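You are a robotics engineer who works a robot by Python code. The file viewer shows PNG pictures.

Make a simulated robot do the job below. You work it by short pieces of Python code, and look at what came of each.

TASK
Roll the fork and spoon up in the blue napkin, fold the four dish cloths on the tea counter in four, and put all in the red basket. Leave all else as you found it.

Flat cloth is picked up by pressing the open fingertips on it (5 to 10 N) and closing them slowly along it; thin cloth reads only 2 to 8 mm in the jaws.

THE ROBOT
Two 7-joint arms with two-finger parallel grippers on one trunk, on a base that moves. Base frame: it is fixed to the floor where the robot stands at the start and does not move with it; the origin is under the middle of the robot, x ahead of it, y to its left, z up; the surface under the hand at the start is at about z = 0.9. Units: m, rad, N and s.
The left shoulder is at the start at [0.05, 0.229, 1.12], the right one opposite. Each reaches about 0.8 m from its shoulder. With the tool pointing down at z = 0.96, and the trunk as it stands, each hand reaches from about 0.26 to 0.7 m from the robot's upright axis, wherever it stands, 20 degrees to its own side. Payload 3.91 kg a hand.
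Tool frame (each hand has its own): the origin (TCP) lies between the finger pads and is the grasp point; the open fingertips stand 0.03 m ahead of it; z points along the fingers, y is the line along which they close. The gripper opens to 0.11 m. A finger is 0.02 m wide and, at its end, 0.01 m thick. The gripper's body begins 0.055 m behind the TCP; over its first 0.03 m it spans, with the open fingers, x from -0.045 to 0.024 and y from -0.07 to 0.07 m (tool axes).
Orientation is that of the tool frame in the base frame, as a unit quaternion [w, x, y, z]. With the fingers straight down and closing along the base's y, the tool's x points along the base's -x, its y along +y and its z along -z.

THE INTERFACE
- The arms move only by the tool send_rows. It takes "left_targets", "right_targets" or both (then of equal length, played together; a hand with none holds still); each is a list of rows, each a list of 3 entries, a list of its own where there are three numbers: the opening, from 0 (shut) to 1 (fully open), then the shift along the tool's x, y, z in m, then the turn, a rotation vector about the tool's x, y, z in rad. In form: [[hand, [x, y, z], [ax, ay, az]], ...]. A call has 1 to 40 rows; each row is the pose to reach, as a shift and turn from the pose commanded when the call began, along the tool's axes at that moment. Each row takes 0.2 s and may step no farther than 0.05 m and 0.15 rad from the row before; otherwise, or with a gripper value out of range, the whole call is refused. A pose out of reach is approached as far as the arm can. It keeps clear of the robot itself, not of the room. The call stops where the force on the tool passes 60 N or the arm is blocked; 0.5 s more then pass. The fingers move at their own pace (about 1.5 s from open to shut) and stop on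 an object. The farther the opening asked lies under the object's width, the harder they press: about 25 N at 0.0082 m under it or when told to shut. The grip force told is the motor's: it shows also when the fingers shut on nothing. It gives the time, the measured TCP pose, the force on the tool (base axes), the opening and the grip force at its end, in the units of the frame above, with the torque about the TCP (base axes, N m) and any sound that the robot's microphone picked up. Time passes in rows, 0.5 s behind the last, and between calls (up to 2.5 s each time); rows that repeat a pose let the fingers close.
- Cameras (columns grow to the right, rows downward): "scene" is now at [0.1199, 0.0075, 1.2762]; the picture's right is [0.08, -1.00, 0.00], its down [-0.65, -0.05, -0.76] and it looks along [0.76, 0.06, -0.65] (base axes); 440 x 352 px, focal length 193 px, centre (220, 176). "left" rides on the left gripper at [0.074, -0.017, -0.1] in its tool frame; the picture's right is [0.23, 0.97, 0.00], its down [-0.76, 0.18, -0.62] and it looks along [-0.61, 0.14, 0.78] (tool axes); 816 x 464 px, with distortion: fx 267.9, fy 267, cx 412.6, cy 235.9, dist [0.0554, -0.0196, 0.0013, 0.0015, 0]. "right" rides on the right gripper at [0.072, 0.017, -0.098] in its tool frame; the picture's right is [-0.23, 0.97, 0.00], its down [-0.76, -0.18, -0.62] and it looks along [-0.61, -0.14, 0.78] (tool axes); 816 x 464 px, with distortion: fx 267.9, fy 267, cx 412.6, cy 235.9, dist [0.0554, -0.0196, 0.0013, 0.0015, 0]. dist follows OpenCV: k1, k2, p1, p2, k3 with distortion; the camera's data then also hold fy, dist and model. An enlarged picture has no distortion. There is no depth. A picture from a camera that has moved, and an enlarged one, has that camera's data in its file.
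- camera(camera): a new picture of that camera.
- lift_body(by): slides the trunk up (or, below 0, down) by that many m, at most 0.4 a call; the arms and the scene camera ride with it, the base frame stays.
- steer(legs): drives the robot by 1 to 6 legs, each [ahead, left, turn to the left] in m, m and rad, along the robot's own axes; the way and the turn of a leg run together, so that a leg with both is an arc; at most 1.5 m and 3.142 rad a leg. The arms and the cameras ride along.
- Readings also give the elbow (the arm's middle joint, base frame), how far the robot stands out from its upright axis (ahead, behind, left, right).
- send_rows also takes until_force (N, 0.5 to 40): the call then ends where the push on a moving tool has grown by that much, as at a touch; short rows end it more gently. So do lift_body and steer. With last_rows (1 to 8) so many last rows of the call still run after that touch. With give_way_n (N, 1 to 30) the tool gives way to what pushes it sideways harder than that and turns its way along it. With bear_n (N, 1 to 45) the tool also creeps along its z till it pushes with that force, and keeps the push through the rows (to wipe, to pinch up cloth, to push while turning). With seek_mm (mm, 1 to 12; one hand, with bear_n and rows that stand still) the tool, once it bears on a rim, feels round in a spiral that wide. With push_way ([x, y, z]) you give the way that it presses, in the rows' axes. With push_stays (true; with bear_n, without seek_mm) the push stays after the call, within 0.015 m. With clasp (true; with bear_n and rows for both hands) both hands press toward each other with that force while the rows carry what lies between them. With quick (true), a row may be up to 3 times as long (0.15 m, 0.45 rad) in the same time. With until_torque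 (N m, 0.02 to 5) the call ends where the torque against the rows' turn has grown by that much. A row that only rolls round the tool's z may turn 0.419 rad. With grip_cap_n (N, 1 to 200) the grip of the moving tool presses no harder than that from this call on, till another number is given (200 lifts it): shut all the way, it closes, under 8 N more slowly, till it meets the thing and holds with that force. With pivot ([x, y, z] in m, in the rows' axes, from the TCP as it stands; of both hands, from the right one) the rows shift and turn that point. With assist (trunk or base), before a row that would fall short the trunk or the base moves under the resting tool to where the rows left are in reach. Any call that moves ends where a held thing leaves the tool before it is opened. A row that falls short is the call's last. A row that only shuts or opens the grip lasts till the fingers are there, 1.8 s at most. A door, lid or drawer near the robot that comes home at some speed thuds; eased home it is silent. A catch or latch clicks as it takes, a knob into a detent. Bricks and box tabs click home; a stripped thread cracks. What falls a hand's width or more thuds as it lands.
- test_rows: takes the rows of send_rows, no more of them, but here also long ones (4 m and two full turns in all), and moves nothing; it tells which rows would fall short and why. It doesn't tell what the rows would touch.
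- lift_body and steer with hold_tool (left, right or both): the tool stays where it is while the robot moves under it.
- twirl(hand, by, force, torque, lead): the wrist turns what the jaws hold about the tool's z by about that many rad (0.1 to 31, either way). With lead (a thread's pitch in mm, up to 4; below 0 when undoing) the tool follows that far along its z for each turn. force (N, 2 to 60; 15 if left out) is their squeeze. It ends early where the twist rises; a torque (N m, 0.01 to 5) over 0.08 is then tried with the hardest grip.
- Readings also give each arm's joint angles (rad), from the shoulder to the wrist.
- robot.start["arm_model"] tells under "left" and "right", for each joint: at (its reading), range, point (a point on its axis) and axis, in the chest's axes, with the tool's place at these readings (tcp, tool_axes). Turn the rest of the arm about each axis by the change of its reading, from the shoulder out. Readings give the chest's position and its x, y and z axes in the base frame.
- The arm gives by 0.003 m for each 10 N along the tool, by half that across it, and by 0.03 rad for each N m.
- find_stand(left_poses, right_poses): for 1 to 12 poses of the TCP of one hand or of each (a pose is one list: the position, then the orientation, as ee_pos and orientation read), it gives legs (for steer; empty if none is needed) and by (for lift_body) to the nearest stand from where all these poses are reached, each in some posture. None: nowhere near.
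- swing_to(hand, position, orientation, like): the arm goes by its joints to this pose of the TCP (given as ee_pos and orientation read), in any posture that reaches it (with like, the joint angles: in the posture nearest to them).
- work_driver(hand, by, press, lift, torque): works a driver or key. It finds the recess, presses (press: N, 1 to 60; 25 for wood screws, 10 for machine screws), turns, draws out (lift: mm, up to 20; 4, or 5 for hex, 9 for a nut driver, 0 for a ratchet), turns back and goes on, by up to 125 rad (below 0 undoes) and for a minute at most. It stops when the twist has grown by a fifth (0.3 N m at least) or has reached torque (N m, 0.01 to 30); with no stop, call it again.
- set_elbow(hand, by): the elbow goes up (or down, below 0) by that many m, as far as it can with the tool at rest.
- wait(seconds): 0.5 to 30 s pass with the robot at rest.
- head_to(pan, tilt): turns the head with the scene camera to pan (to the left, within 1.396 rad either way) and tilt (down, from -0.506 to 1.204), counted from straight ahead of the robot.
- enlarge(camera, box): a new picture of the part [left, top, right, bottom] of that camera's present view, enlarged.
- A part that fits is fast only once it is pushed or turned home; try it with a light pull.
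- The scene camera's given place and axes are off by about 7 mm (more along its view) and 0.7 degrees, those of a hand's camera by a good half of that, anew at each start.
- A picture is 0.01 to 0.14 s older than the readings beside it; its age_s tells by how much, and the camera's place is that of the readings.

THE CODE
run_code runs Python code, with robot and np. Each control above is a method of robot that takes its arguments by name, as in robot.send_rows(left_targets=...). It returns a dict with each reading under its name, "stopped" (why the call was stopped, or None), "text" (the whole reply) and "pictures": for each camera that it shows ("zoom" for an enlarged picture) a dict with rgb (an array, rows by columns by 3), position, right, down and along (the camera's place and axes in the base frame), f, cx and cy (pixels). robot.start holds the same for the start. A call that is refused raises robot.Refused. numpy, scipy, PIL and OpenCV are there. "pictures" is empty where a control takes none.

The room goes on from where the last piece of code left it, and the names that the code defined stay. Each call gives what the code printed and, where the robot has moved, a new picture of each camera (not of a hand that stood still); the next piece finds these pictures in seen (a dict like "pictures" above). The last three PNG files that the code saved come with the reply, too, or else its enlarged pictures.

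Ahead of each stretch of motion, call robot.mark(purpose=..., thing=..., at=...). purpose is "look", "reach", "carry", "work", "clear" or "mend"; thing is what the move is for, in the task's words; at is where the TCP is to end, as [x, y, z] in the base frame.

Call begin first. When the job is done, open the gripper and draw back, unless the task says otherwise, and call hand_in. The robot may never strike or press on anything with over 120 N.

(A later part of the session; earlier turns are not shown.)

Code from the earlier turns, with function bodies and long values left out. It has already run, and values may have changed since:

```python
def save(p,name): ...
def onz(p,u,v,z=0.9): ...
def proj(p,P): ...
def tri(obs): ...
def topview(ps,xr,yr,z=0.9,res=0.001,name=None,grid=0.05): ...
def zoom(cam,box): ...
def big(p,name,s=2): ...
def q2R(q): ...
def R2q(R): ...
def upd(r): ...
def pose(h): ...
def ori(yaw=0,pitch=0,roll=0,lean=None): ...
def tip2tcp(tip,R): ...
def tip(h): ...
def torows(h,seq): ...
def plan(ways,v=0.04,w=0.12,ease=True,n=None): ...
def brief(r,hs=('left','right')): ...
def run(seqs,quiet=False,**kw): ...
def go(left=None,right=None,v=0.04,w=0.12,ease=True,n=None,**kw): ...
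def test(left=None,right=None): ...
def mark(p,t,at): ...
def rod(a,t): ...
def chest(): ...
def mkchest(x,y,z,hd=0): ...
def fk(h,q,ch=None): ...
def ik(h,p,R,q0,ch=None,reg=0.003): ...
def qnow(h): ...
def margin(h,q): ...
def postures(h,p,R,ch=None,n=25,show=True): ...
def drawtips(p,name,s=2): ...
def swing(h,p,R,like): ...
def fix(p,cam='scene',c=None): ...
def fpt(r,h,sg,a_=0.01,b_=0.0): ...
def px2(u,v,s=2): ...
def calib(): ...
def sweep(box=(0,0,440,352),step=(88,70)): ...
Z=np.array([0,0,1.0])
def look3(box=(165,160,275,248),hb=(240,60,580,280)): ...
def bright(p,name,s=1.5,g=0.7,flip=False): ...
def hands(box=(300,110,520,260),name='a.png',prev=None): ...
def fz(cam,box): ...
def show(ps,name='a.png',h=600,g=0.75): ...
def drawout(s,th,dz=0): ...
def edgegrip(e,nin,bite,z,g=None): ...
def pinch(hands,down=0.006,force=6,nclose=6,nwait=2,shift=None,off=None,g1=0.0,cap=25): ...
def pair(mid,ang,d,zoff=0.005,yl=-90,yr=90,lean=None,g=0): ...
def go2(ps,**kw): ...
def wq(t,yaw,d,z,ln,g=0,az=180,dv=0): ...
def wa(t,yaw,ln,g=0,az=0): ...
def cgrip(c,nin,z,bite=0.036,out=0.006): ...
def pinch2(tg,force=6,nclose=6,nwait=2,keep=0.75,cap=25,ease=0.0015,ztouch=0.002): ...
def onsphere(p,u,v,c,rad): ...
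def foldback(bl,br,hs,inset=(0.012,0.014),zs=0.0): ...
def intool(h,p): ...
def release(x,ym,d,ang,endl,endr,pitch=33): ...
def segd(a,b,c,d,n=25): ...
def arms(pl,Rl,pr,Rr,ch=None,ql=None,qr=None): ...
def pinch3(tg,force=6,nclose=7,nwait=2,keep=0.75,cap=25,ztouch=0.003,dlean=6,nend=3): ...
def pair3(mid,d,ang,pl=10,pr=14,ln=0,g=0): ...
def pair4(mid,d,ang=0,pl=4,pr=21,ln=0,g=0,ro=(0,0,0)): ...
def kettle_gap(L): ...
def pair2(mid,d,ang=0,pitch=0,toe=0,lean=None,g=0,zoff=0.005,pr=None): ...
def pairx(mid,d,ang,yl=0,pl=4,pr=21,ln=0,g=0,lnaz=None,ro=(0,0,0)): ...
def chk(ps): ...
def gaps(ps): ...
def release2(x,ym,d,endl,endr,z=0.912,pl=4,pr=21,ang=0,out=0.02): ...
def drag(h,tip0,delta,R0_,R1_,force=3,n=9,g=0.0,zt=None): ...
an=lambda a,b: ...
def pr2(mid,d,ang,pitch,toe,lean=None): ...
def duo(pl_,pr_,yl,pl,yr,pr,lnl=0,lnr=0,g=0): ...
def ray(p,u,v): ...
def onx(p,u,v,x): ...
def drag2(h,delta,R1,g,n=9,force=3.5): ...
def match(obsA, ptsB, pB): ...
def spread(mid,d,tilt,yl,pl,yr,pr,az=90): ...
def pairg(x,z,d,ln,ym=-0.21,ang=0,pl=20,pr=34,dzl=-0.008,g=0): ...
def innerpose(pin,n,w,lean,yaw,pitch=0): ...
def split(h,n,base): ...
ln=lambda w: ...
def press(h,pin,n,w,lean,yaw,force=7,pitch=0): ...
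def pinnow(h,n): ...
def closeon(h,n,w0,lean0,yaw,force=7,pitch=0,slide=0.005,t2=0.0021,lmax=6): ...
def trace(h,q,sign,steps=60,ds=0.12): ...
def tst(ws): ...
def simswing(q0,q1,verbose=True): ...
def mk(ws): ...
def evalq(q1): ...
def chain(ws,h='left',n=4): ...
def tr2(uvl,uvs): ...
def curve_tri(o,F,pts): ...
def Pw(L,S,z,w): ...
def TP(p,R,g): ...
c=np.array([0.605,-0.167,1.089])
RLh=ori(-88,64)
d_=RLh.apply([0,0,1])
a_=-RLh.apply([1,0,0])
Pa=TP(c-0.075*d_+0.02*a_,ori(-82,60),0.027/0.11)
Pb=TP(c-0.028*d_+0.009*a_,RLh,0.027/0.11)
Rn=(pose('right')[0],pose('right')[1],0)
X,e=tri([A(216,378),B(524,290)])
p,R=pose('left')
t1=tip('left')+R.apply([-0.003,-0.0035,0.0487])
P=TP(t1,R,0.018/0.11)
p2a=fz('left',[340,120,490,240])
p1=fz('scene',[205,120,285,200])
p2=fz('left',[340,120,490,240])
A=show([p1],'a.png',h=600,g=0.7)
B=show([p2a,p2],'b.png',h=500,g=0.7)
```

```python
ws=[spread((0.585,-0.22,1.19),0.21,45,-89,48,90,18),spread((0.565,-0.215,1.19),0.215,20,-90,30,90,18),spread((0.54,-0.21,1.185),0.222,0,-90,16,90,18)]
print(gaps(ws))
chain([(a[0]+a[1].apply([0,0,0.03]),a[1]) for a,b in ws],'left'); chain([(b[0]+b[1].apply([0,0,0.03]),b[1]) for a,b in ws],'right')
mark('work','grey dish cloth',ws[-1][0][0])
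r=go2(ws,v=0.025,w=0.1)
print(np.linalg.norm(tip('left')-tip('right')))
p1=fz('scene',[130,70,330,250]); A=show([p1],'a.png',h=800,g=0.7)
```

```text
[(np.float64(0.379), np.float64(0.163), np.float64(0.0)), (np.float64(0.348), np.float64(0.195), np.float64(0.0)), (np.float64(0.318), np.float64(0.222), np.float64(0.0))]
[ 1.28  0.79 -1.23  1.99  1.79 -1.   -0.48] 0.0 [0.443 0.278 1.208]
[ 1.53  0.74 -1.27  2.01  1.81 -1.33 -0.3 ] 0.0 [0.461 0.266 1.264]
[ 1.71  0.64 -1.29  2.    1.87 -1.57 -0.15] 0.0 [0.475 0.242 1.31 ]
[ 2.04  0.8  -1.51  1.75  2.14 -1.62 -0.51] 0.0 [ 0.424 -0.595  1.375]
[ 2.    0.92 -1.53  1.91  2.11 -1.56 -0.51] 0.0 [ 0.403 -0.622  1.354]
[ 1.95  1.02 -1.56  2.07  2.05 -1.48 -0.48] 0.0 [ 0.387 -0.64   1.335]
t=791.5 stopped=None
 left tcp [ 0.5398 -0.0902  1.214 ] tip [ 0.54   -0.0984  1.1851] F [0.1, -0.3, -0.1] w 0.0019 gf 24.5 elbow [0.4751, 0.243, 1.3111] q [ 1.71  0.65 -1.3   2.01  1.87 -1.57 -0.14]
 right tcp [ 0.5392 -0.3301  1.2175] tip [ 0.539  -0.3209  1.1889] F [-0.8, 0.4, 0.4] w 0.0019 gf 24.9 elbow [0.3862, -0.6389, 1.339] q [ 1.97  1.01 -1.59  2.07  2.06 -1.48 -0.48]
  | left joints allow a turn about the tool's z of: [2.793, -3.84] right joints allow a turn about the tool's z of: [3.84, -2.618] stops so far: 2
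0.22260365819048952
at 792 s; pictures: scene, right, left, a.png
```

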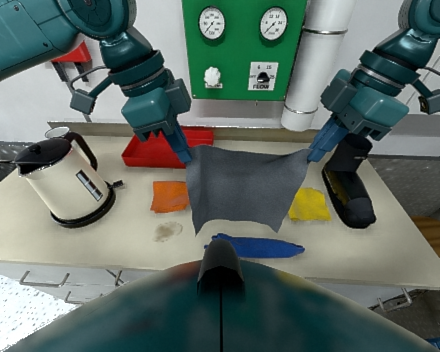

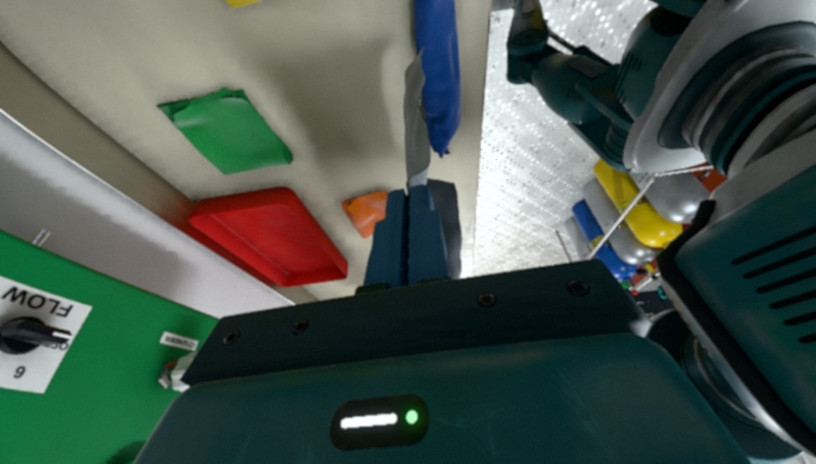

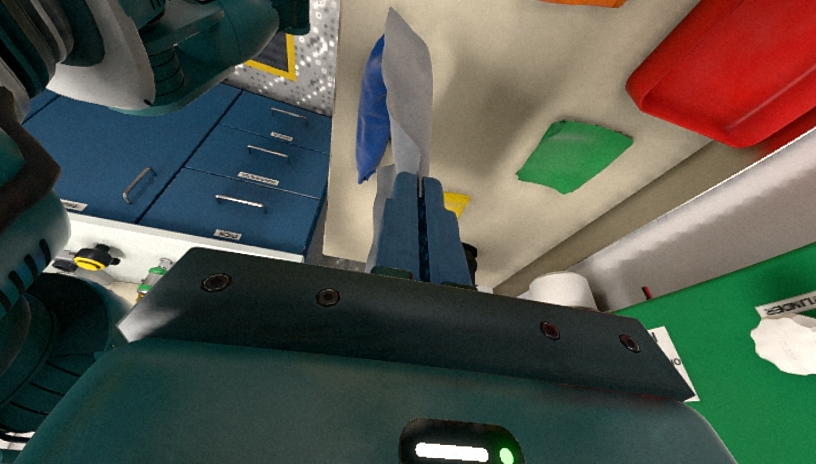

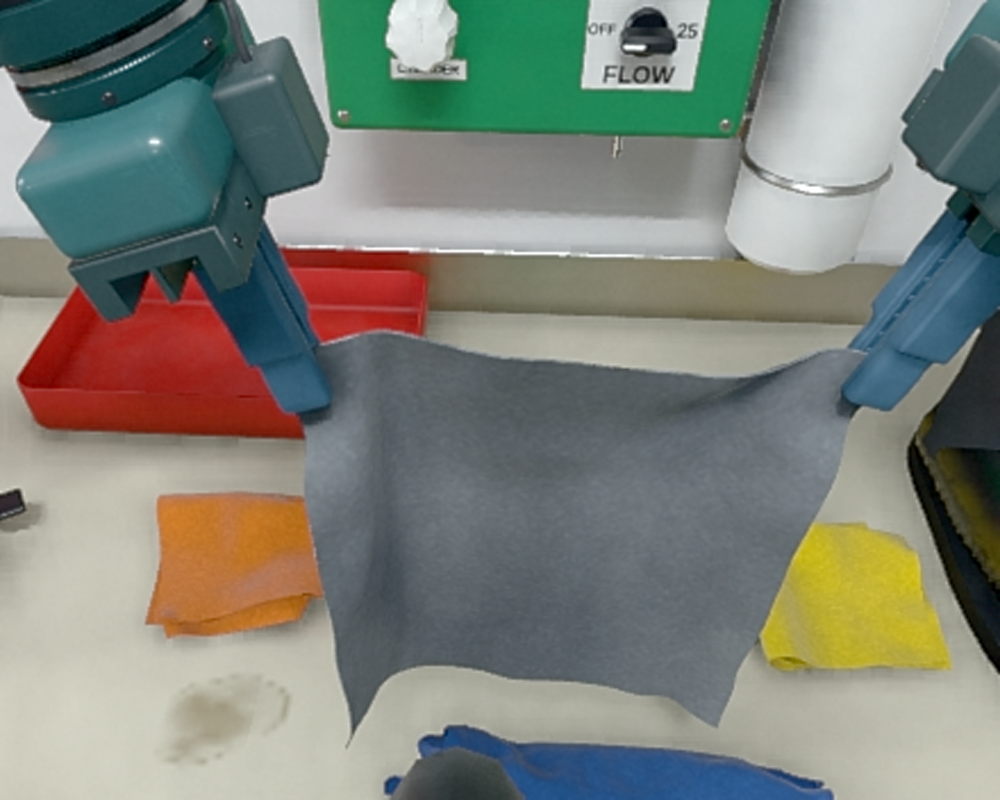

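```python
pL=fix(seen['left'],'left'); pR=fix(seen['right'],'right')
print(tri([A(348,745),(pL,390,8)])); print(tri([A(718,725),(pR,423,48)]))
for uv in ((318,346),(380,332),(500,358),(620,370),(730,377),(830,350),(868,352)): print(np.round(onx(*A(*uv),0.54),3),end=' ')
path=[(0.548,1.160,0),(0.612,1.134,2),(0.672,1.086,8),(0.718,1.035,13),(0.752,0.988,19),(0.754,0.969,22),(0.705,0.964,25),(0.65,0.953,27)]
def PG(x,z,ln,d=0.234,ym=-0.212,ang=0,g=0): return pairg(x,z,d,ln,ym=ym,ang=ang,pl=10,pr=12,dzl=0,g=g)
ws=[PG(*p) for p in path]; print(); print(gaps(ws)); test(left=[w[0] for w in ws],right=[w[1] for w in ws]);
```

```text
(array([ 0.50201343, -0.09407748,  0.95242147]), [np.float64(0.003842632828772329), np.float64(0.003842632828772423)])
(array([ 0.51178591, -0.305839  ,  0.96641111]), [np.float64(0.0017324307584381628), np.float64(0.0017324307584383606)])
[ 0.54  -0.105  1.212] [ 0.54  -0.129  1.219] [ 0.54  -0.175  1.207] [ 0.54  -0.222  1.201] [ 0.54  -0.265  1.198] [ 0.54  -0.3    1.211] [ 0.54  -0.315  1.21 ] 
[(np.float64(0.297), np.float64(0.218), np.float64(0.0)), (np.float64(0.297), np.float64(0.205), np.float64(0.0)), (np.float64(0.297), np.float64(0.188), np.float64(0.0)), (np.float64(0.297), np.float64(0.17), np.float64(0.0)), (np.float64(0.297), np.float64(0.155), np.float64(0.0)), (np.float64(0.297), np.float64(0.149), np.float64(0.0)), (np.float64(0.297), np.float64(0.146), np.float64(0.0)), (np.float64(0.297), np.float64(0.145), np.float64(0.0))]
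every row is in reach
at 794 s; pictures: scene
```

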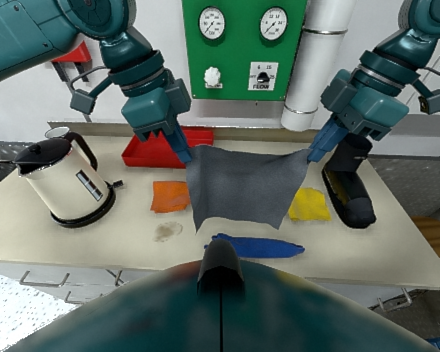

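```python
def PG(x,z,ln,d=0.231,ym=-0.212,ang=0,g=0,pl=8,pr=9): return pairg(x,z,d,ln,ym=ym,ang=ang,pl=pl,pr=pr,dzl=0,g=g)
mark('work','grey dish cloth',PG(0.65,0.953,27)[0][0])
r=go2([PG(0.585,1.165,0)],v=0.015,w=0.06)
print(np.linalg.norm(tip('left')-tip('right')))
p1=fz('scene',[150,90,320,250]); A=show([p1],'a.png',h=800,g=0.7)
```

```text
t=795.7 stopped=None
 left tcp [ 0.5847 -0.0929  1.1945] tip [ 0.5846 -0.0973  1.1648] F [0.0, -0.3, 0.0] w 0.0019 gf 25.4 elbow [0.4931, 0.2122, 1.3109] q [ 1.71  0.53 -1.37  1.82  1.79 -1.66 -0.25]
 right tcp [ 0.5851 -0.3327  1.2   ] tip [ 0.5852 -0.328   1.1704] F [-0.6, 0.4, 0.6] w 0.0019 gf 25.0 elbow [0.4199, -0.611, 1.346] q [ 1.94  0.87 -1.64  1.91  1.94 -1.55 -0.52]
  | left joints allow a turn about the tool's z of: [2.793, -3.316] right joints allow a turn about the tool's z of: [3.84, -2.443] stops so far: 2
0.23081729342977997
at 796 s; pictures: scene, right, left, a.png
```

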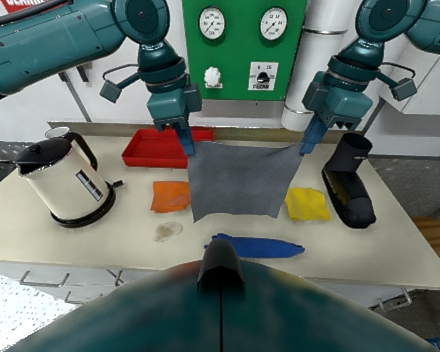

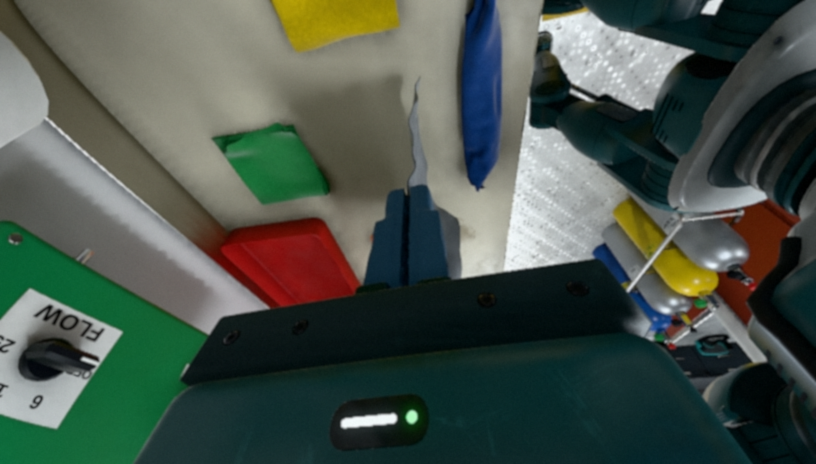

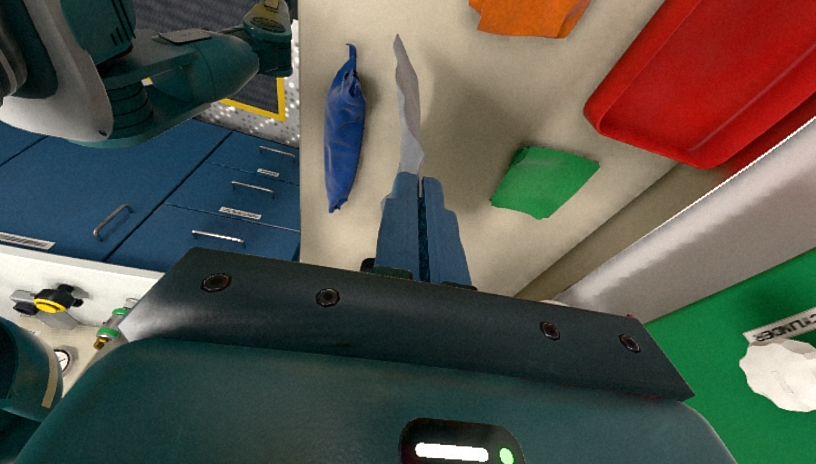

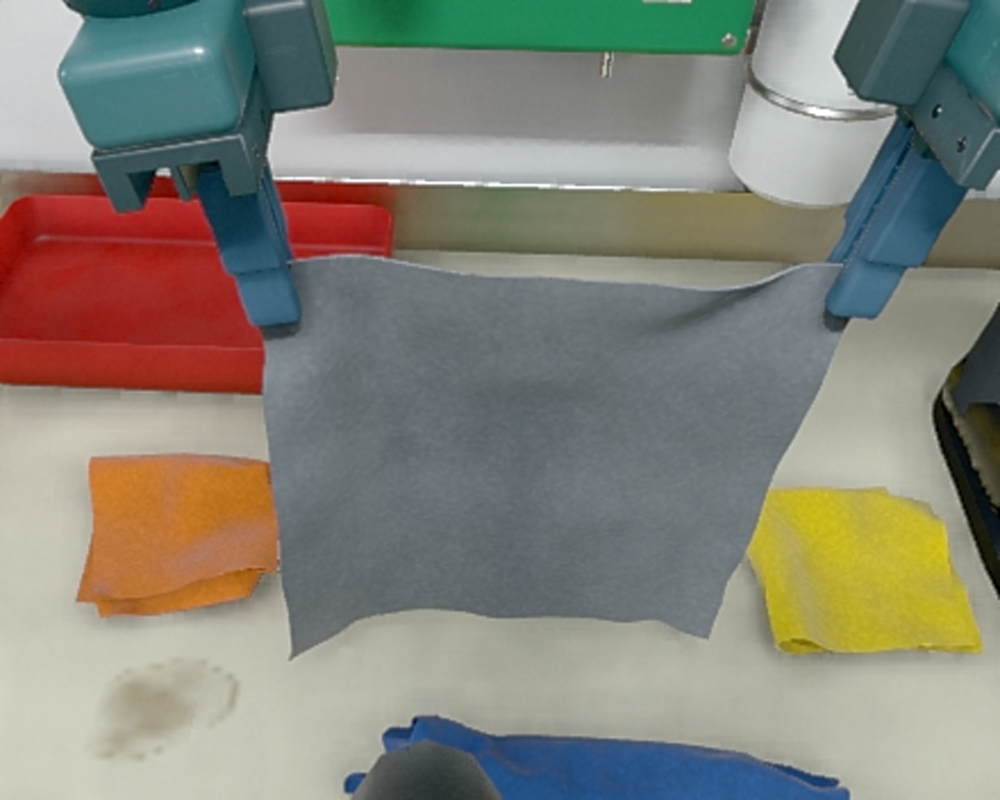

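```python
def PG(x,z,ln,d=0.234,ym=-0.212,ang=0,g=0,pl=7,pr=8): return pairg(x,z,d,ln,ym=ym,ang=ang,pl=pl,pr=pr,dzl=0,g=g)
ws=[PG(*p) for p in [(0.620,1.138,2),(0.676,1.088,8),(0.720,1.037,13),(0.755,0.990,19),(0.757,0.971,22)]]
r=go2(ws,v=0.022,w=0.08)
p1=fz('scene',[160,120,310,240]); A=show([p1],'a.png',h=800,g=0.7)
```

```text
t=800.1 stopped=None
 left tcp [ 0.7463 -0.091   0.9992] tip [ 0.7574 -0.0946  0.9716] F [0.2, -0.5, 0.1] w 0.0019 gf 25.2 elbow [0.5079, 0.176, 1.223] q [ 1.42  0.41 -1.65  1.43  1.16 -1.13 -0.47]
 right tcp [ 0.7458 -0.3332  1.0033] tip [ 0.7569 -0.3291  0.9757] F [0.4, 1.6, 1.2] w 0.0019 gf 25.0 elbow [0.4731, -0.5652, 1.2619] q [ 1.57  0.67 -1.85  1.54  1.34 -0.94 -0.63]
  | left joints allow a turn about the tool's z of: [2.618, -4.363] right joints allow a turn about the tool's z of: [3.665, -2.269] stops so far: 2
at 800 s; pictures: scene, right, left, a.png
```

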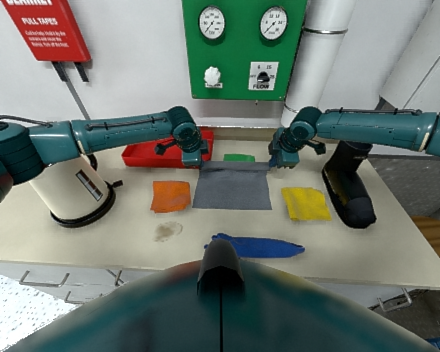

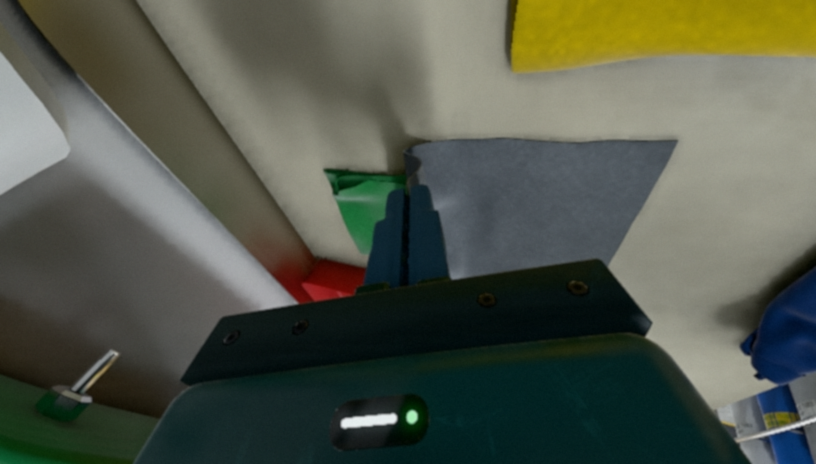

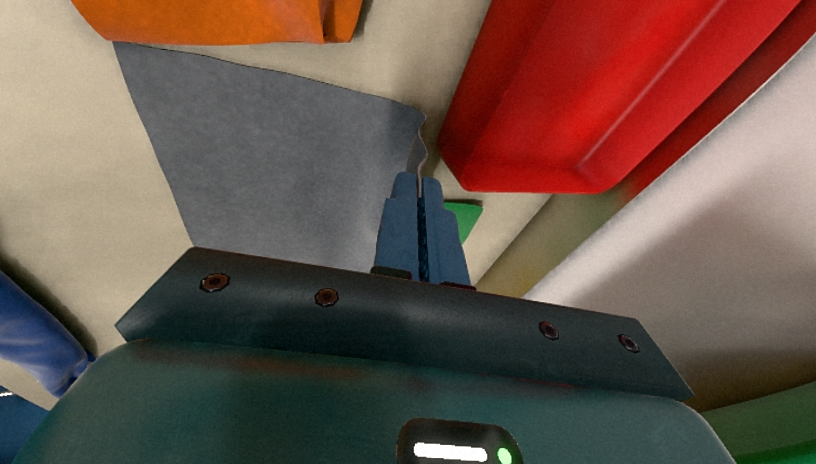

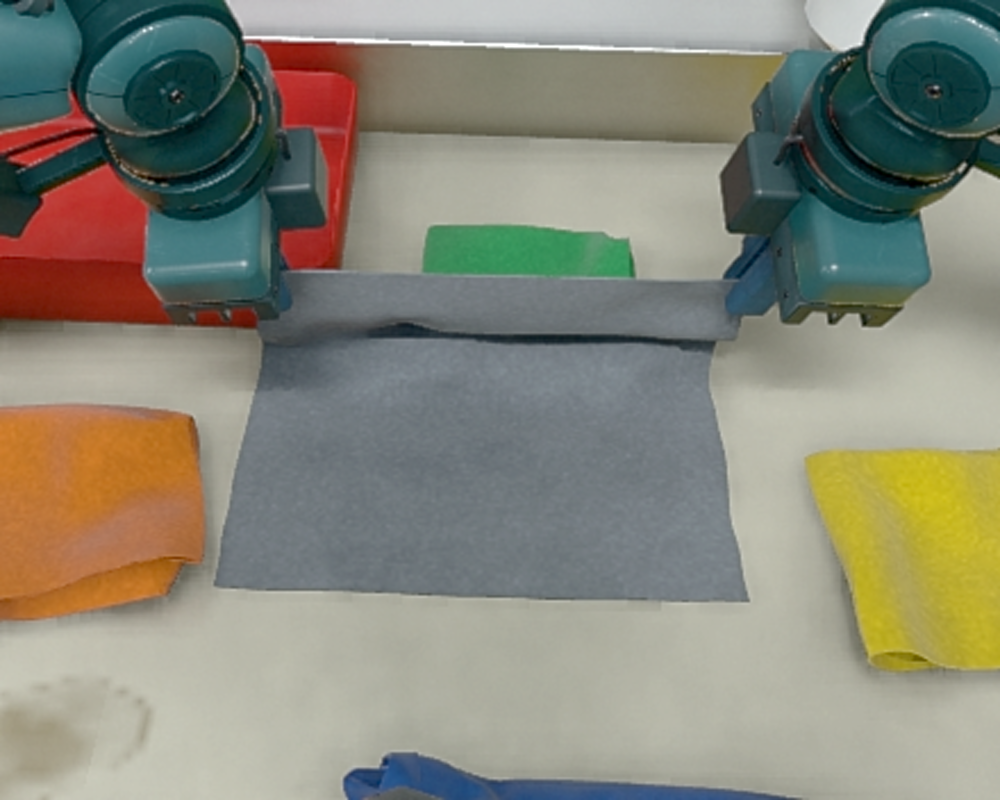

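```python
pL=fix(seen['left'],'left'); pR=fix(seen['right'],'right')
print('L scene',np.round(onz(*A(215,586),0.894),4),'cam',np.round(onz(pL,112,41,0.894),4))
print('R scene',np.round(onz(*A(749,601),0.894),4),'cam',np.round(onz(pR,677,140,0.900),4))
for uv in ((203,562),(168,595),(198,420)): print('orange',np.round(onz(*A(*uv),0.897),4))
for uv in ((805,457),(868,660)): print('yellow',np.round(onz(*A(*uv),0.897),4))
for uv in ((200,55),(300,76),(410,106)): print('Ledge',np.round(onz(pL,*uv,0.894),4))
for uv in ((600,140),(500,138),(420,143)): print('Redge',np.round(onz(pR,*uv,0.90),4))
```

```text
L scene [ 0.6331 -0.0696  0.894 ] cam [ 0.6295 -0.0657  0.894 ]
R scene [ 0.6252 -0.3259  0.894 ] cam [ 0.63   -0.3181  0.9   ]
orange [ 0.645  -0.0628  0.897 ]
orange [ 0.6259 -0.0482  0.897 ]
orange [ 0.7369 -0.0505  0.897 ]
yellow [ 0.7122 -0.3709  0.897 ]
yellow [ 0.5914 -0.3737  0.897 ]
Ledge [ 0.6618 -0.0669  0.894 ]
Ledge [ 0.7075 -0.0704  0.894 ]
Ledge [ 0.7794 -0.0808  0.894 ]
Redge [ 0.6649 -0.3199  0.9   ]
Redge [ 0.7212 -0.3243  0.9   ]
Redge [ 0.7792 -0.323   0.9   ]
at 800 s; pictures: none, as the robot has not moved
```

```python
ws=[PG(0.722,0.967,25,ym=-0.207,ang=-0.5),PG(0.685,0.954,27,ym=-0.199,ang=-0.5),PG(0.659,0.930,29,ym=-0.194,ang=-0.5,d=0.233),PG(0.650,0.913,31,ym=-0.193,ang=-0.5,d=0.233)]
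mark('work','grey dish cloth',ws[-1][0][0])
r=go2(ws,v=[0.02,0.02,0.014,0.008],w=0.08)
p1=fz('scene',[160,120,310,240]); A=show([p1],'a.png',h=800,g=0.7)
hands((250,20,600,230),'b.png');
```

```text
t=802.7 stopped=None
 left tcp [ 0.6363 -0.0722  0.9381] tip [ 0.6516 -0.076   0.9126] F [0.1, -0.2, 0.1] w 0.0019 gf 25.1 elbow [0.4711, 0.232, 1.1839] q [ 1.26  0.61 -1.78  1.92  0.63 -1.13 -0.02]
 right tcp [ 0.6339 -0.3134  0.9432] tip [ 0.6492 -0.3093  0.9177] F [0.8, 1.7, 1.3] w 0.0019 gf 25.0 elbow [0.4408, -0.5989, 1.223] q [ 1.4   0.81 -1.94  2.01  0.65 -0.96 -0.03]
  | left joints allow a turn about the tool's z of: [3.665, -4.189] right joints allow a turn about the tool's z of: [4.363, -3.491] stops so far: 2
at 803 s; pictures: scene, right, left, a.png, b.png
```

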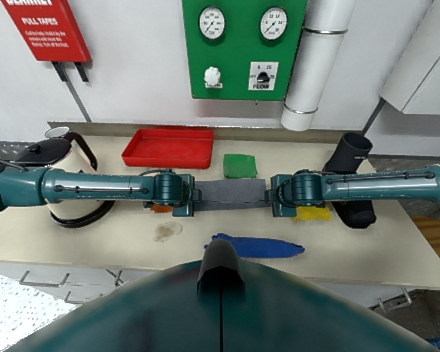

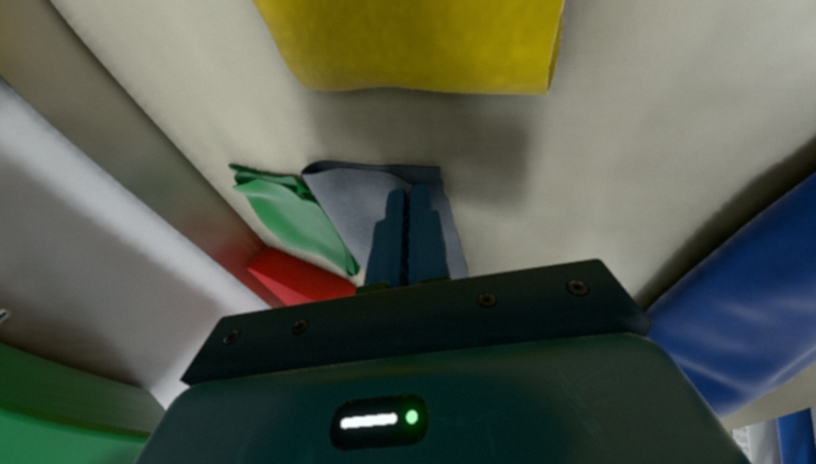

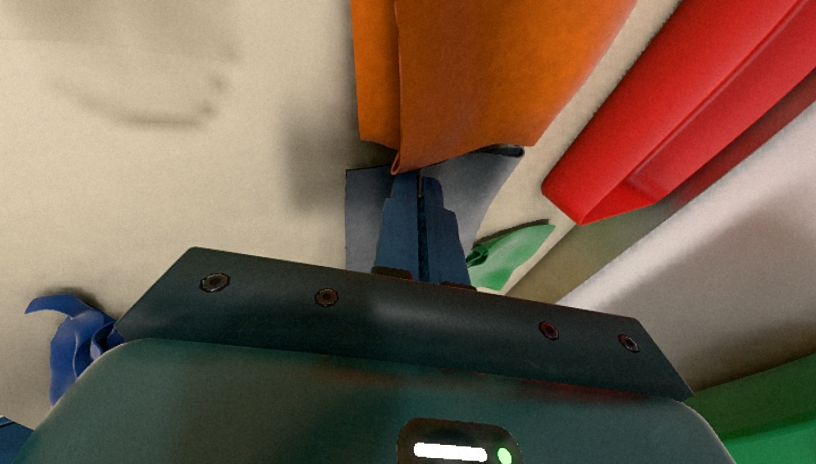

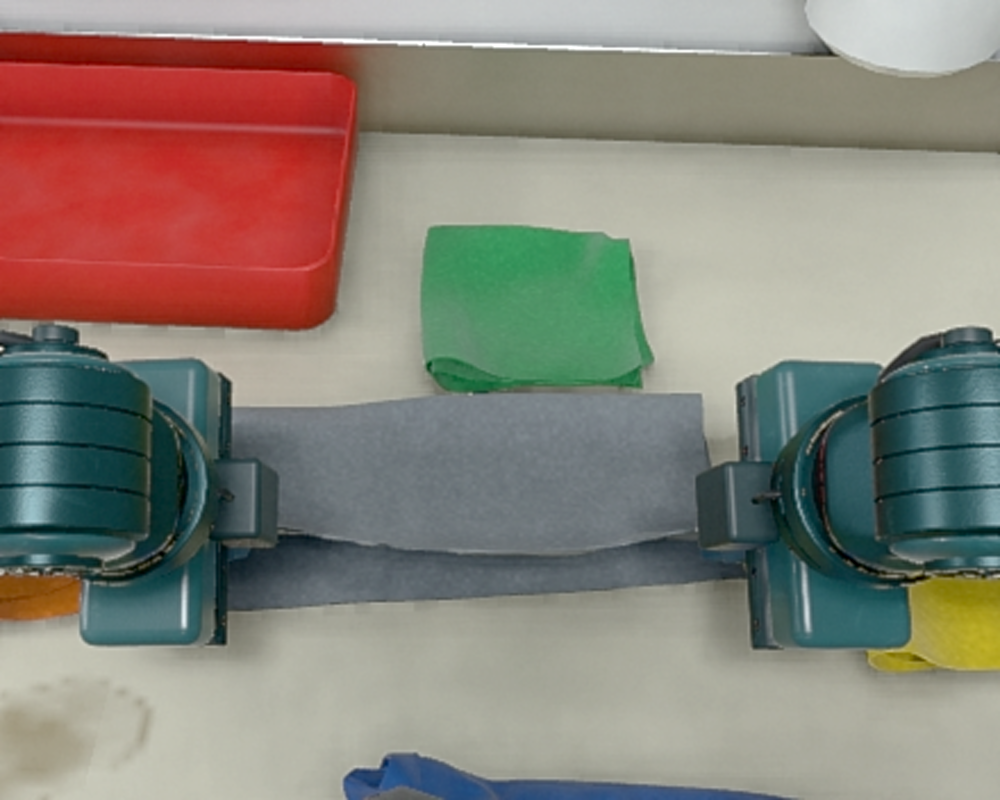

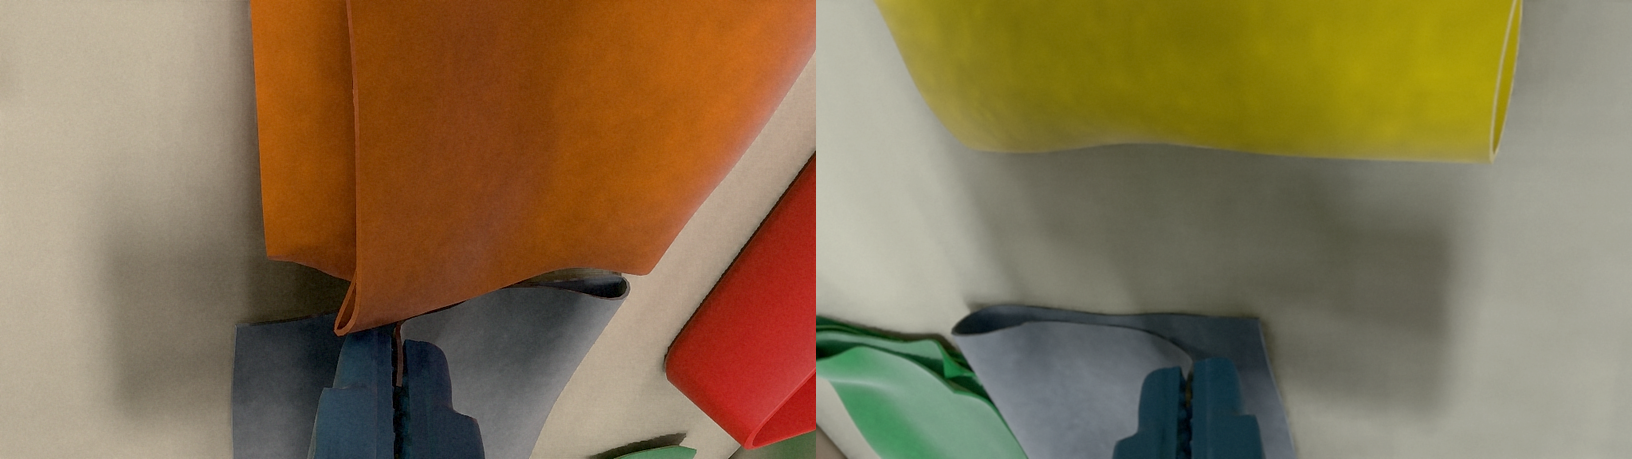

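```python
pL=fix(seen['left'],'left'); pR=fix(seen['right'],'right')
print('L',np.round(onz(pL,346,170,0.894),4),'R',np.round(onz(pR,440,167,0.900),4))
for uv in ((232,610),(400,602),(600,590),(740,578)): print('hem',np.round(onz(*A(*uv),0.894),4))
for uv in ((235,407),(400,399),(600,393),(700,393)): print('fold',np.round(onz(*A(*uv),0.90),4))
print('Lfold',np.round(onz(pL,523,151,0.898),4),'Rfold',np.round(onz(pR,303,172,0.904),4))
print('orange tip',np.round(onz(pL,394,174,0.90),4),np.round(onz(pL,394,174,0.91),4),np.round(onz(pL,360,139,0.896),4))
print(tip('left'),tip('right'))
```

```text
L [ 0.6191 -0.0715  0.894 ] R [ 0.6381 -0.3218  0.9   ]
hem [ 0.6198 -0.0788  0.894 ]
hem [ 0.6244 -0.1587  0.894 ]
hem [ 0.6315 -0.2551  0.894 ]
hem [ 0.6386 -0.324   0.894 ]
fold [ 0.7439 -0.0699  0.9   ]
fold [ 0.75   -0.1587  0.9   ]
fold [ 0.7548 -0.2676  0.9   ]
fold [ 0.755  -0.3222  0.9   ]
Lfold [ 0.7517 -0.0698  0.898 ] Rfold [ 0.7535 -0.3091  0.904 ]
orange tip [ 0.6445 -0.0733  0.9   ] [ 0.6381 -0.0653  0.91  ] [ 0.6245 -0.0534  0.896 ]
[ 0.65160622 -0.07600758  0.91258095] [ 0.64918502 -0.30928122  0.91771659]
at 803 s; pictures: none, as the robot has not moved
```

```python
an_=4.0; xm=0.6475; ym=-0.197; uu=np.array([np.cos(np.radians(an_)),np.sin(np.radians(an_)),0])
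a=PG(xm,0.912,31,ym=ym,ang=an_,d=0.232); print(a[0][0]+a[0][1].apply([0,0,0.03]),a[1][0]+a[1][1].apply([0,0,0.03]))
r=go2([a],v=0.006,quiet=True)
b=PG(xm,0.912,31,ym=ym,ang=an_,d=0.232,g=0.13)
c_=PG(xm-0.016,0.914,30,ym=ym-0.001,ang=an_,d=0.234,g=0.16)
e_=PG(xm-0.028,0.942,26,ym=ym-0.005,ang=an_,d=0.246,g=0.25)
endl=[TP((0.60,-0.05,0.985),ori(-55,4,lean=(0,12)),0.35),TP((0.595,-0.035,1.0),ori(10,0),0.42)]
endr=[TP((0.64,-0.325,1.0),ori(100,6,lean=(0,20)),0.3),TP((0.68,-0.30,1.03),ori(120,4,lean=(0,12)),0.33)]
print(gaps(list(zip(endl,endr))))
mark('clear','grey dish cloth',endl[-1][0])
seq=plan({'left':[c_[0],e_[0]]+endl,'right':[c_[1],e_[1]]+endr},v=[0.008,0.02,0.035,0.035],w=0.14)
for i,h in enumerate(('left','right')):
    seq[h]=[b[i],b[i]]+[(p,R,max(g,0.13)) for p,R,g in seq[h][1:]]
r=run(seq)
p1=fz('scene',[160,120,310,240]); A=show([p1],'a.png',h=800,g=0.7)
```

```text
[ 0.63940825 -0.08128257  0.912     ] [ 0.65559175 -0.31271743  0.917     ]
[(np.float64(0.303), np.float64(0.156), np.float64(0.0)), (np.float64(0.281), np.float64(0.15), np.float64(0.0))]
t=808.2 stopped=None
 left tcp [ 0.5946 -0.035   1.0303] tip [ 0.5945 -0.035   1.0003] F [0.2, -0.2, 0.0] w 0.0460 gf 0.0 elbow [0.4719, 0.2381, 1.1999] q [ 1.28  0.63 -1.38  1.87  1.36 -1.66  1.39]
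 right tcp [ 0.6738 -0.3015  1.0586] tip [ 0.6789 -0.2996  1.0291] F [0.6, 1.1, 0.9] w 0.0360 gf 0.1 elbow [0.476, -0.5569, 1.3069] q [ 1.74  0.64 -1.87  1.72  1.55 -1.22 -1.02]
  | left joints allow a turn about the tool's z of: [4.363, -1.745] right joints allow a turn about the tool's z of: [4.014, -1.92] stops so far: 2
at 808 s; pictures: scene, right, left, a.png
```

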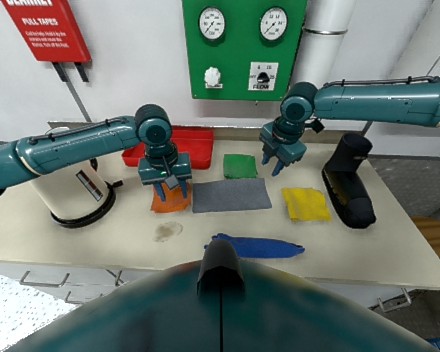

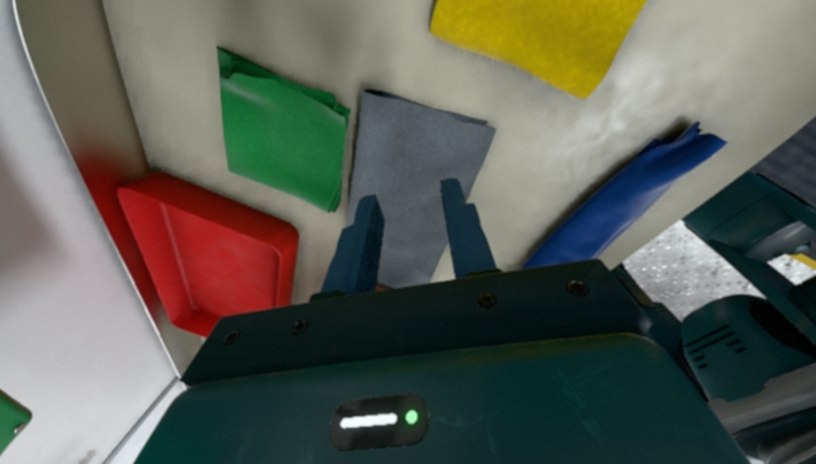

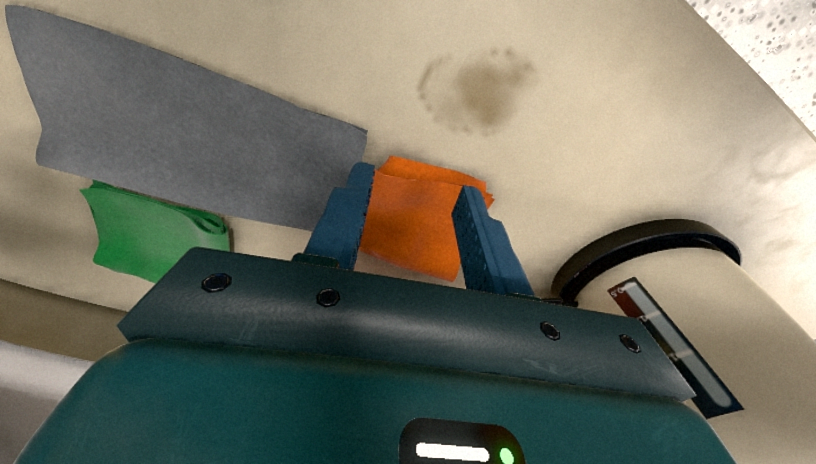

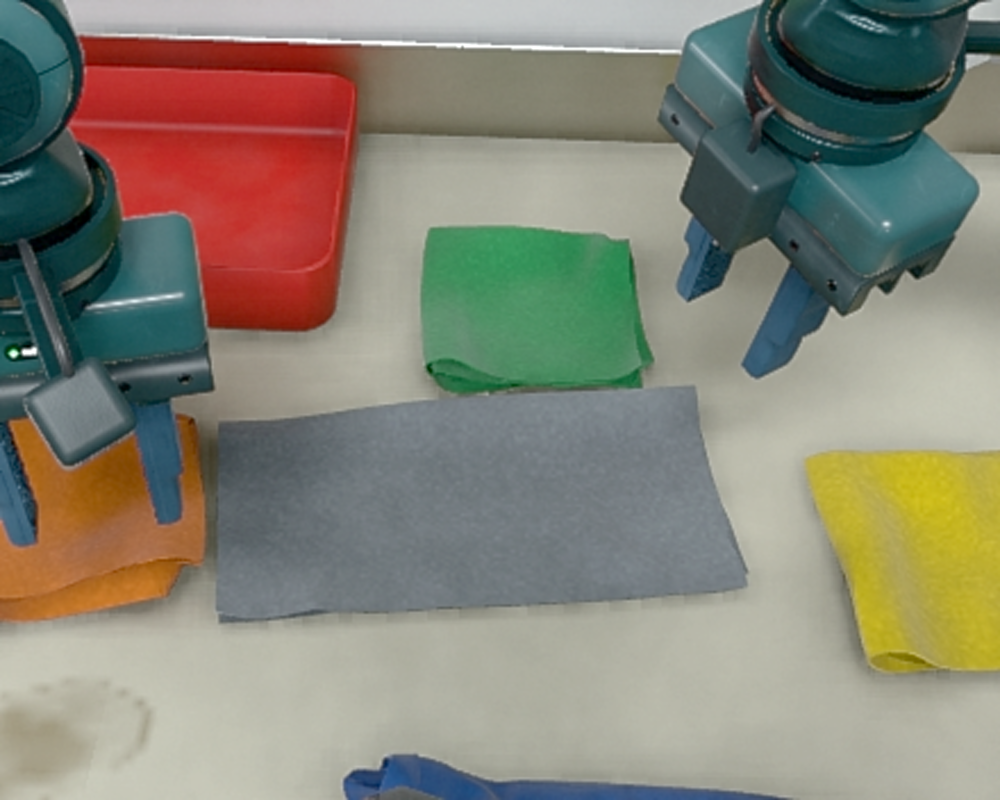

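```python
pL=fix(seen['left'],'left'); pR=fix(seen['right'],'right')
for nm,uv,z in (('NLb',(218,622),0.894),('NLt',(216,612),0.897),('FL',(219,423),0.9),('NRb',(747,572),0.894),('NRt',(744,586),0.897),('FR',(695,387),0.903),('oNR',(203,562),0.90),('oNRb',(168,595),0.895),('oFR',(196,418),0.903),('oM',(205,500),0.9)):
    print(nm,np.round(onz(*A(*uv),z),4))
p2=fz('left',[280,90,440,240]); B=show([p2],'b.png',h=600,g=0.8)
print('NL cam',np.round(onz(pL,367,131,0.895),4))
print('NR cam',np.round(onz(pR,495,128,0.901),4),np.round(onz(pR,487,122,0.900),4),'FR',np.round(onz(pR,363,91,0.905),4))
```

```text
NLb [ 0.6135 -0.0727  0.894 ]
NLt [ 0.6171 -0.0717  0.897 ]
FL [ 0.733  -0.0622  0.9   ]
NRb [ 0.6425 -0.3283  0.894 ]
NRt [ 0.6324 -0.3244  0.897 ]
FR [ 0.7573 -0.3194  0.903 ]
oNR [ 0.6435 -0.0631  0.9   ]
oNRb [ 0.6279 -0.0474  0.895 ]
oFR [ 0.7339 -0.0502  0.903 ]
oM [ 0.6814 -0.0601  0.9   ]
NL cam [ 0.6103 -0.072   0.895 ]
NR cam [ 0.6325 -0.3196  0.901 ] [ 0.6409 -0.3216  0.9   ] FR [ 0.7503 -0.3099  0.905 ]
at 808 s; pictures: b.png
```

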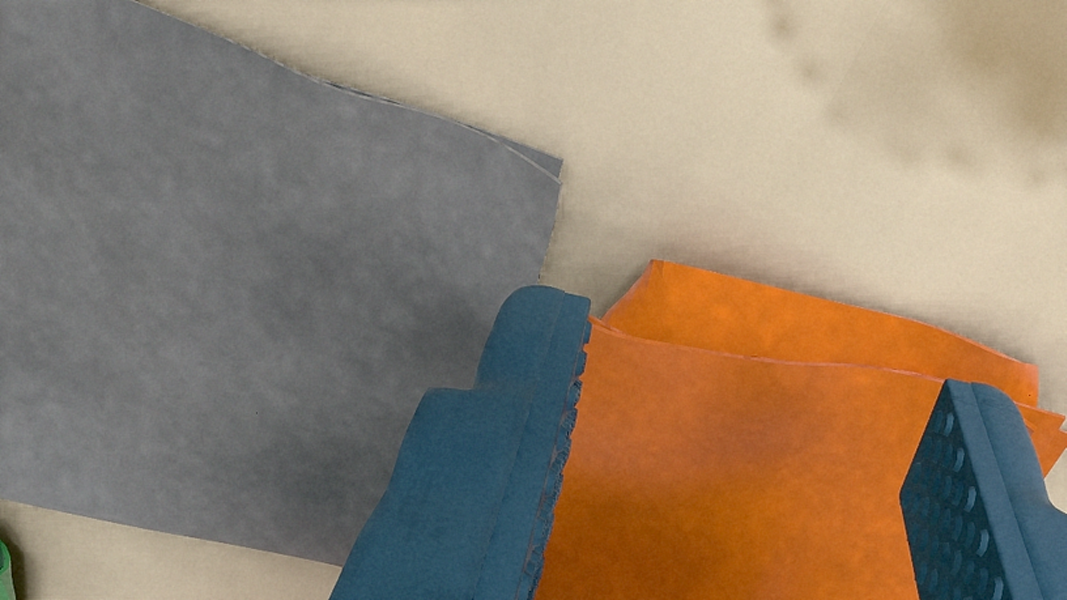

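```python
cN=np.array([0.612,-0.072,0.895]); yawL=47; nL=np.array([np.cos(np.radians(yawL-90)),np.sin(np.radians(yawL-90)),0]); wL=0.047
pin=cN+nL*0.036
P1=innerpose(pin+0.035*Z,nL,wL,1.9,yawL-3); P2=innerpose(pin+0.014*Z,nL,wL,1.9,yawL)
Rw1=TP((0.71,-0.255,1.0),ori(130,3,lean=(0,6)),0.33); Rw2=TP((0.72,-0.24,0.99),ori(135,2,lean=(0,4)),0.33)
print(gaps([(P1,Rw1),(P2,Rw2)]))
mark('reach','grey dish cloth',P2[0])
r=go(left=[P1,P2],right=[Rw1,Rw2],v=[0.035,0.015],w=0.13)
p2=fz('left',[300,110,560,260]); B=show([p2],'b.png',h=600,g=0.8)
```

```text
[(np.float64(0.204), np.float64(0.134), np.float64(0.0)), (np.float64(0.196), np.float64(0.134), np.float64(0.0))]
t=810.1 stopped=None
 left tcp [ 0.6208 -0.0801  0.9381] tip [ 0.6217 -0.0808  0.9081] F [0.0, -0.1, 0.1] w 0.0460 gf 0.1 elbow [0.4792, 0.1909, 1.148] q [ 1.12  0.46 -1.43  1.64  1.15 -1.5   1.98]
 right tcp [ 0.7187 -0.2399  1.0209] tip [ 0.7202 -0.2392  0.9909] F [0.1, 0.7, 0.9] w 0.0360 gf 0.0 elbow [0.519, -0.4681, 1.2762] q [ 1.61  0.33 -1.83  1.28  1.66 -1.3  -1.42]
  | left joints allow a turn about the tool's z of: [5.061, -1.571] right joints allow a turn about the tool's z of: [4.538, -1.571] stops so far: 2
at 810 s; pictures: scene, right, left, b.png
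```

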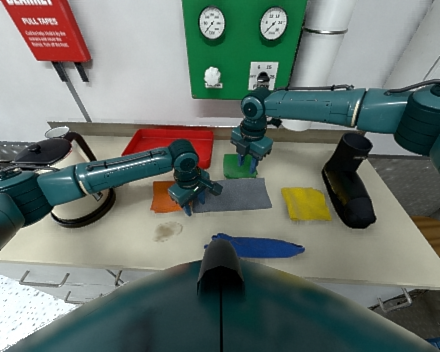

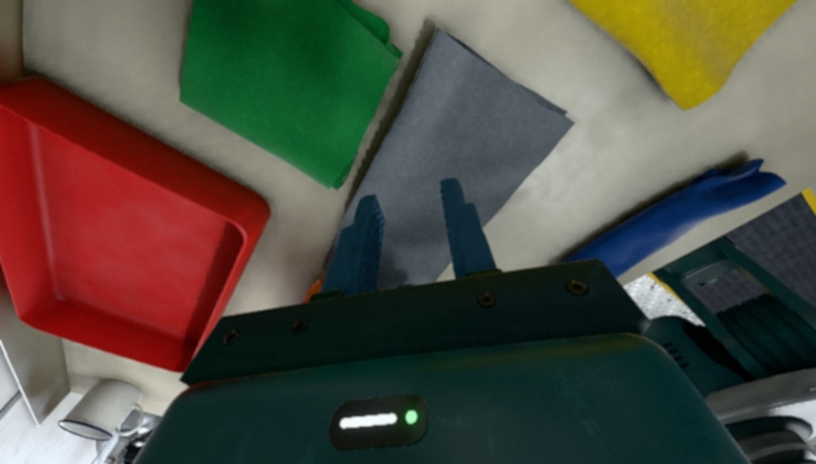

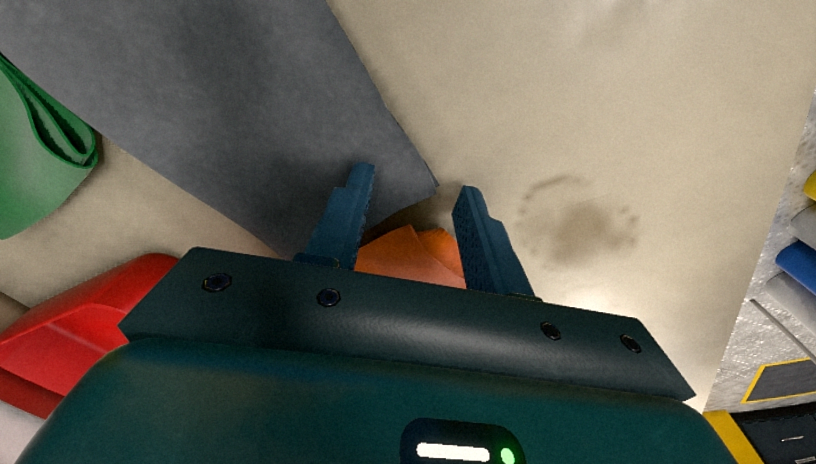

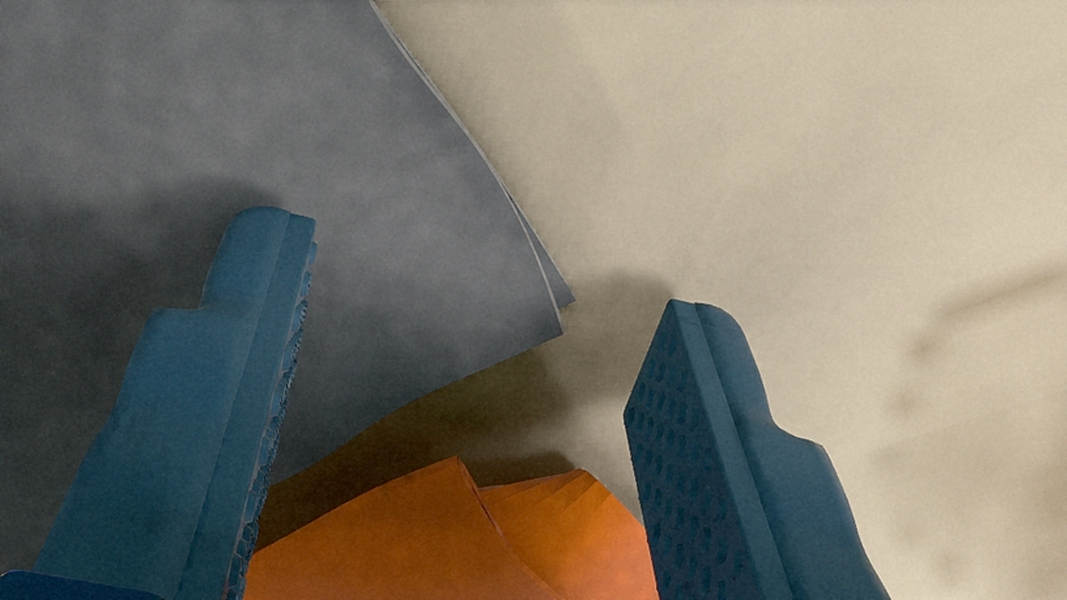

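```python
cb=onz(*B(576,300),0.894); ct=onz(*B(563,334),0.898); print(np.round(cb,4),np.round(ct,4),np.round(onz(*B(583,468),0.896),4))
cN=(cb+ct)/2; cN[2]=0.895; pin=cN+nL*0.036; print(pin)
mark('reach','grey dish cloth',innerpose(pin,nL,wL,1.9,yawL)[0])
base=press('left',pin,nL,wL,1.9,yawL)
p2=fz('left',[300,110,560,260]); B=show([p2],'b.png',h=500,g=0.8)
```

```text
[ 0.6101 -0.0707  0.894 ] [ 0.6135 -0.0686  0.898 ] [ 0.6226 -0.0433  0.896 ]
[ 0.63815291 -0.09423105  0.895     ]
F [-0.9, 0.7, 6.7] cop -0.0255 tip [ 0.62037621 -0.07797784  0.89691561]
at 812 s; pictures: scene, left, b.png
```

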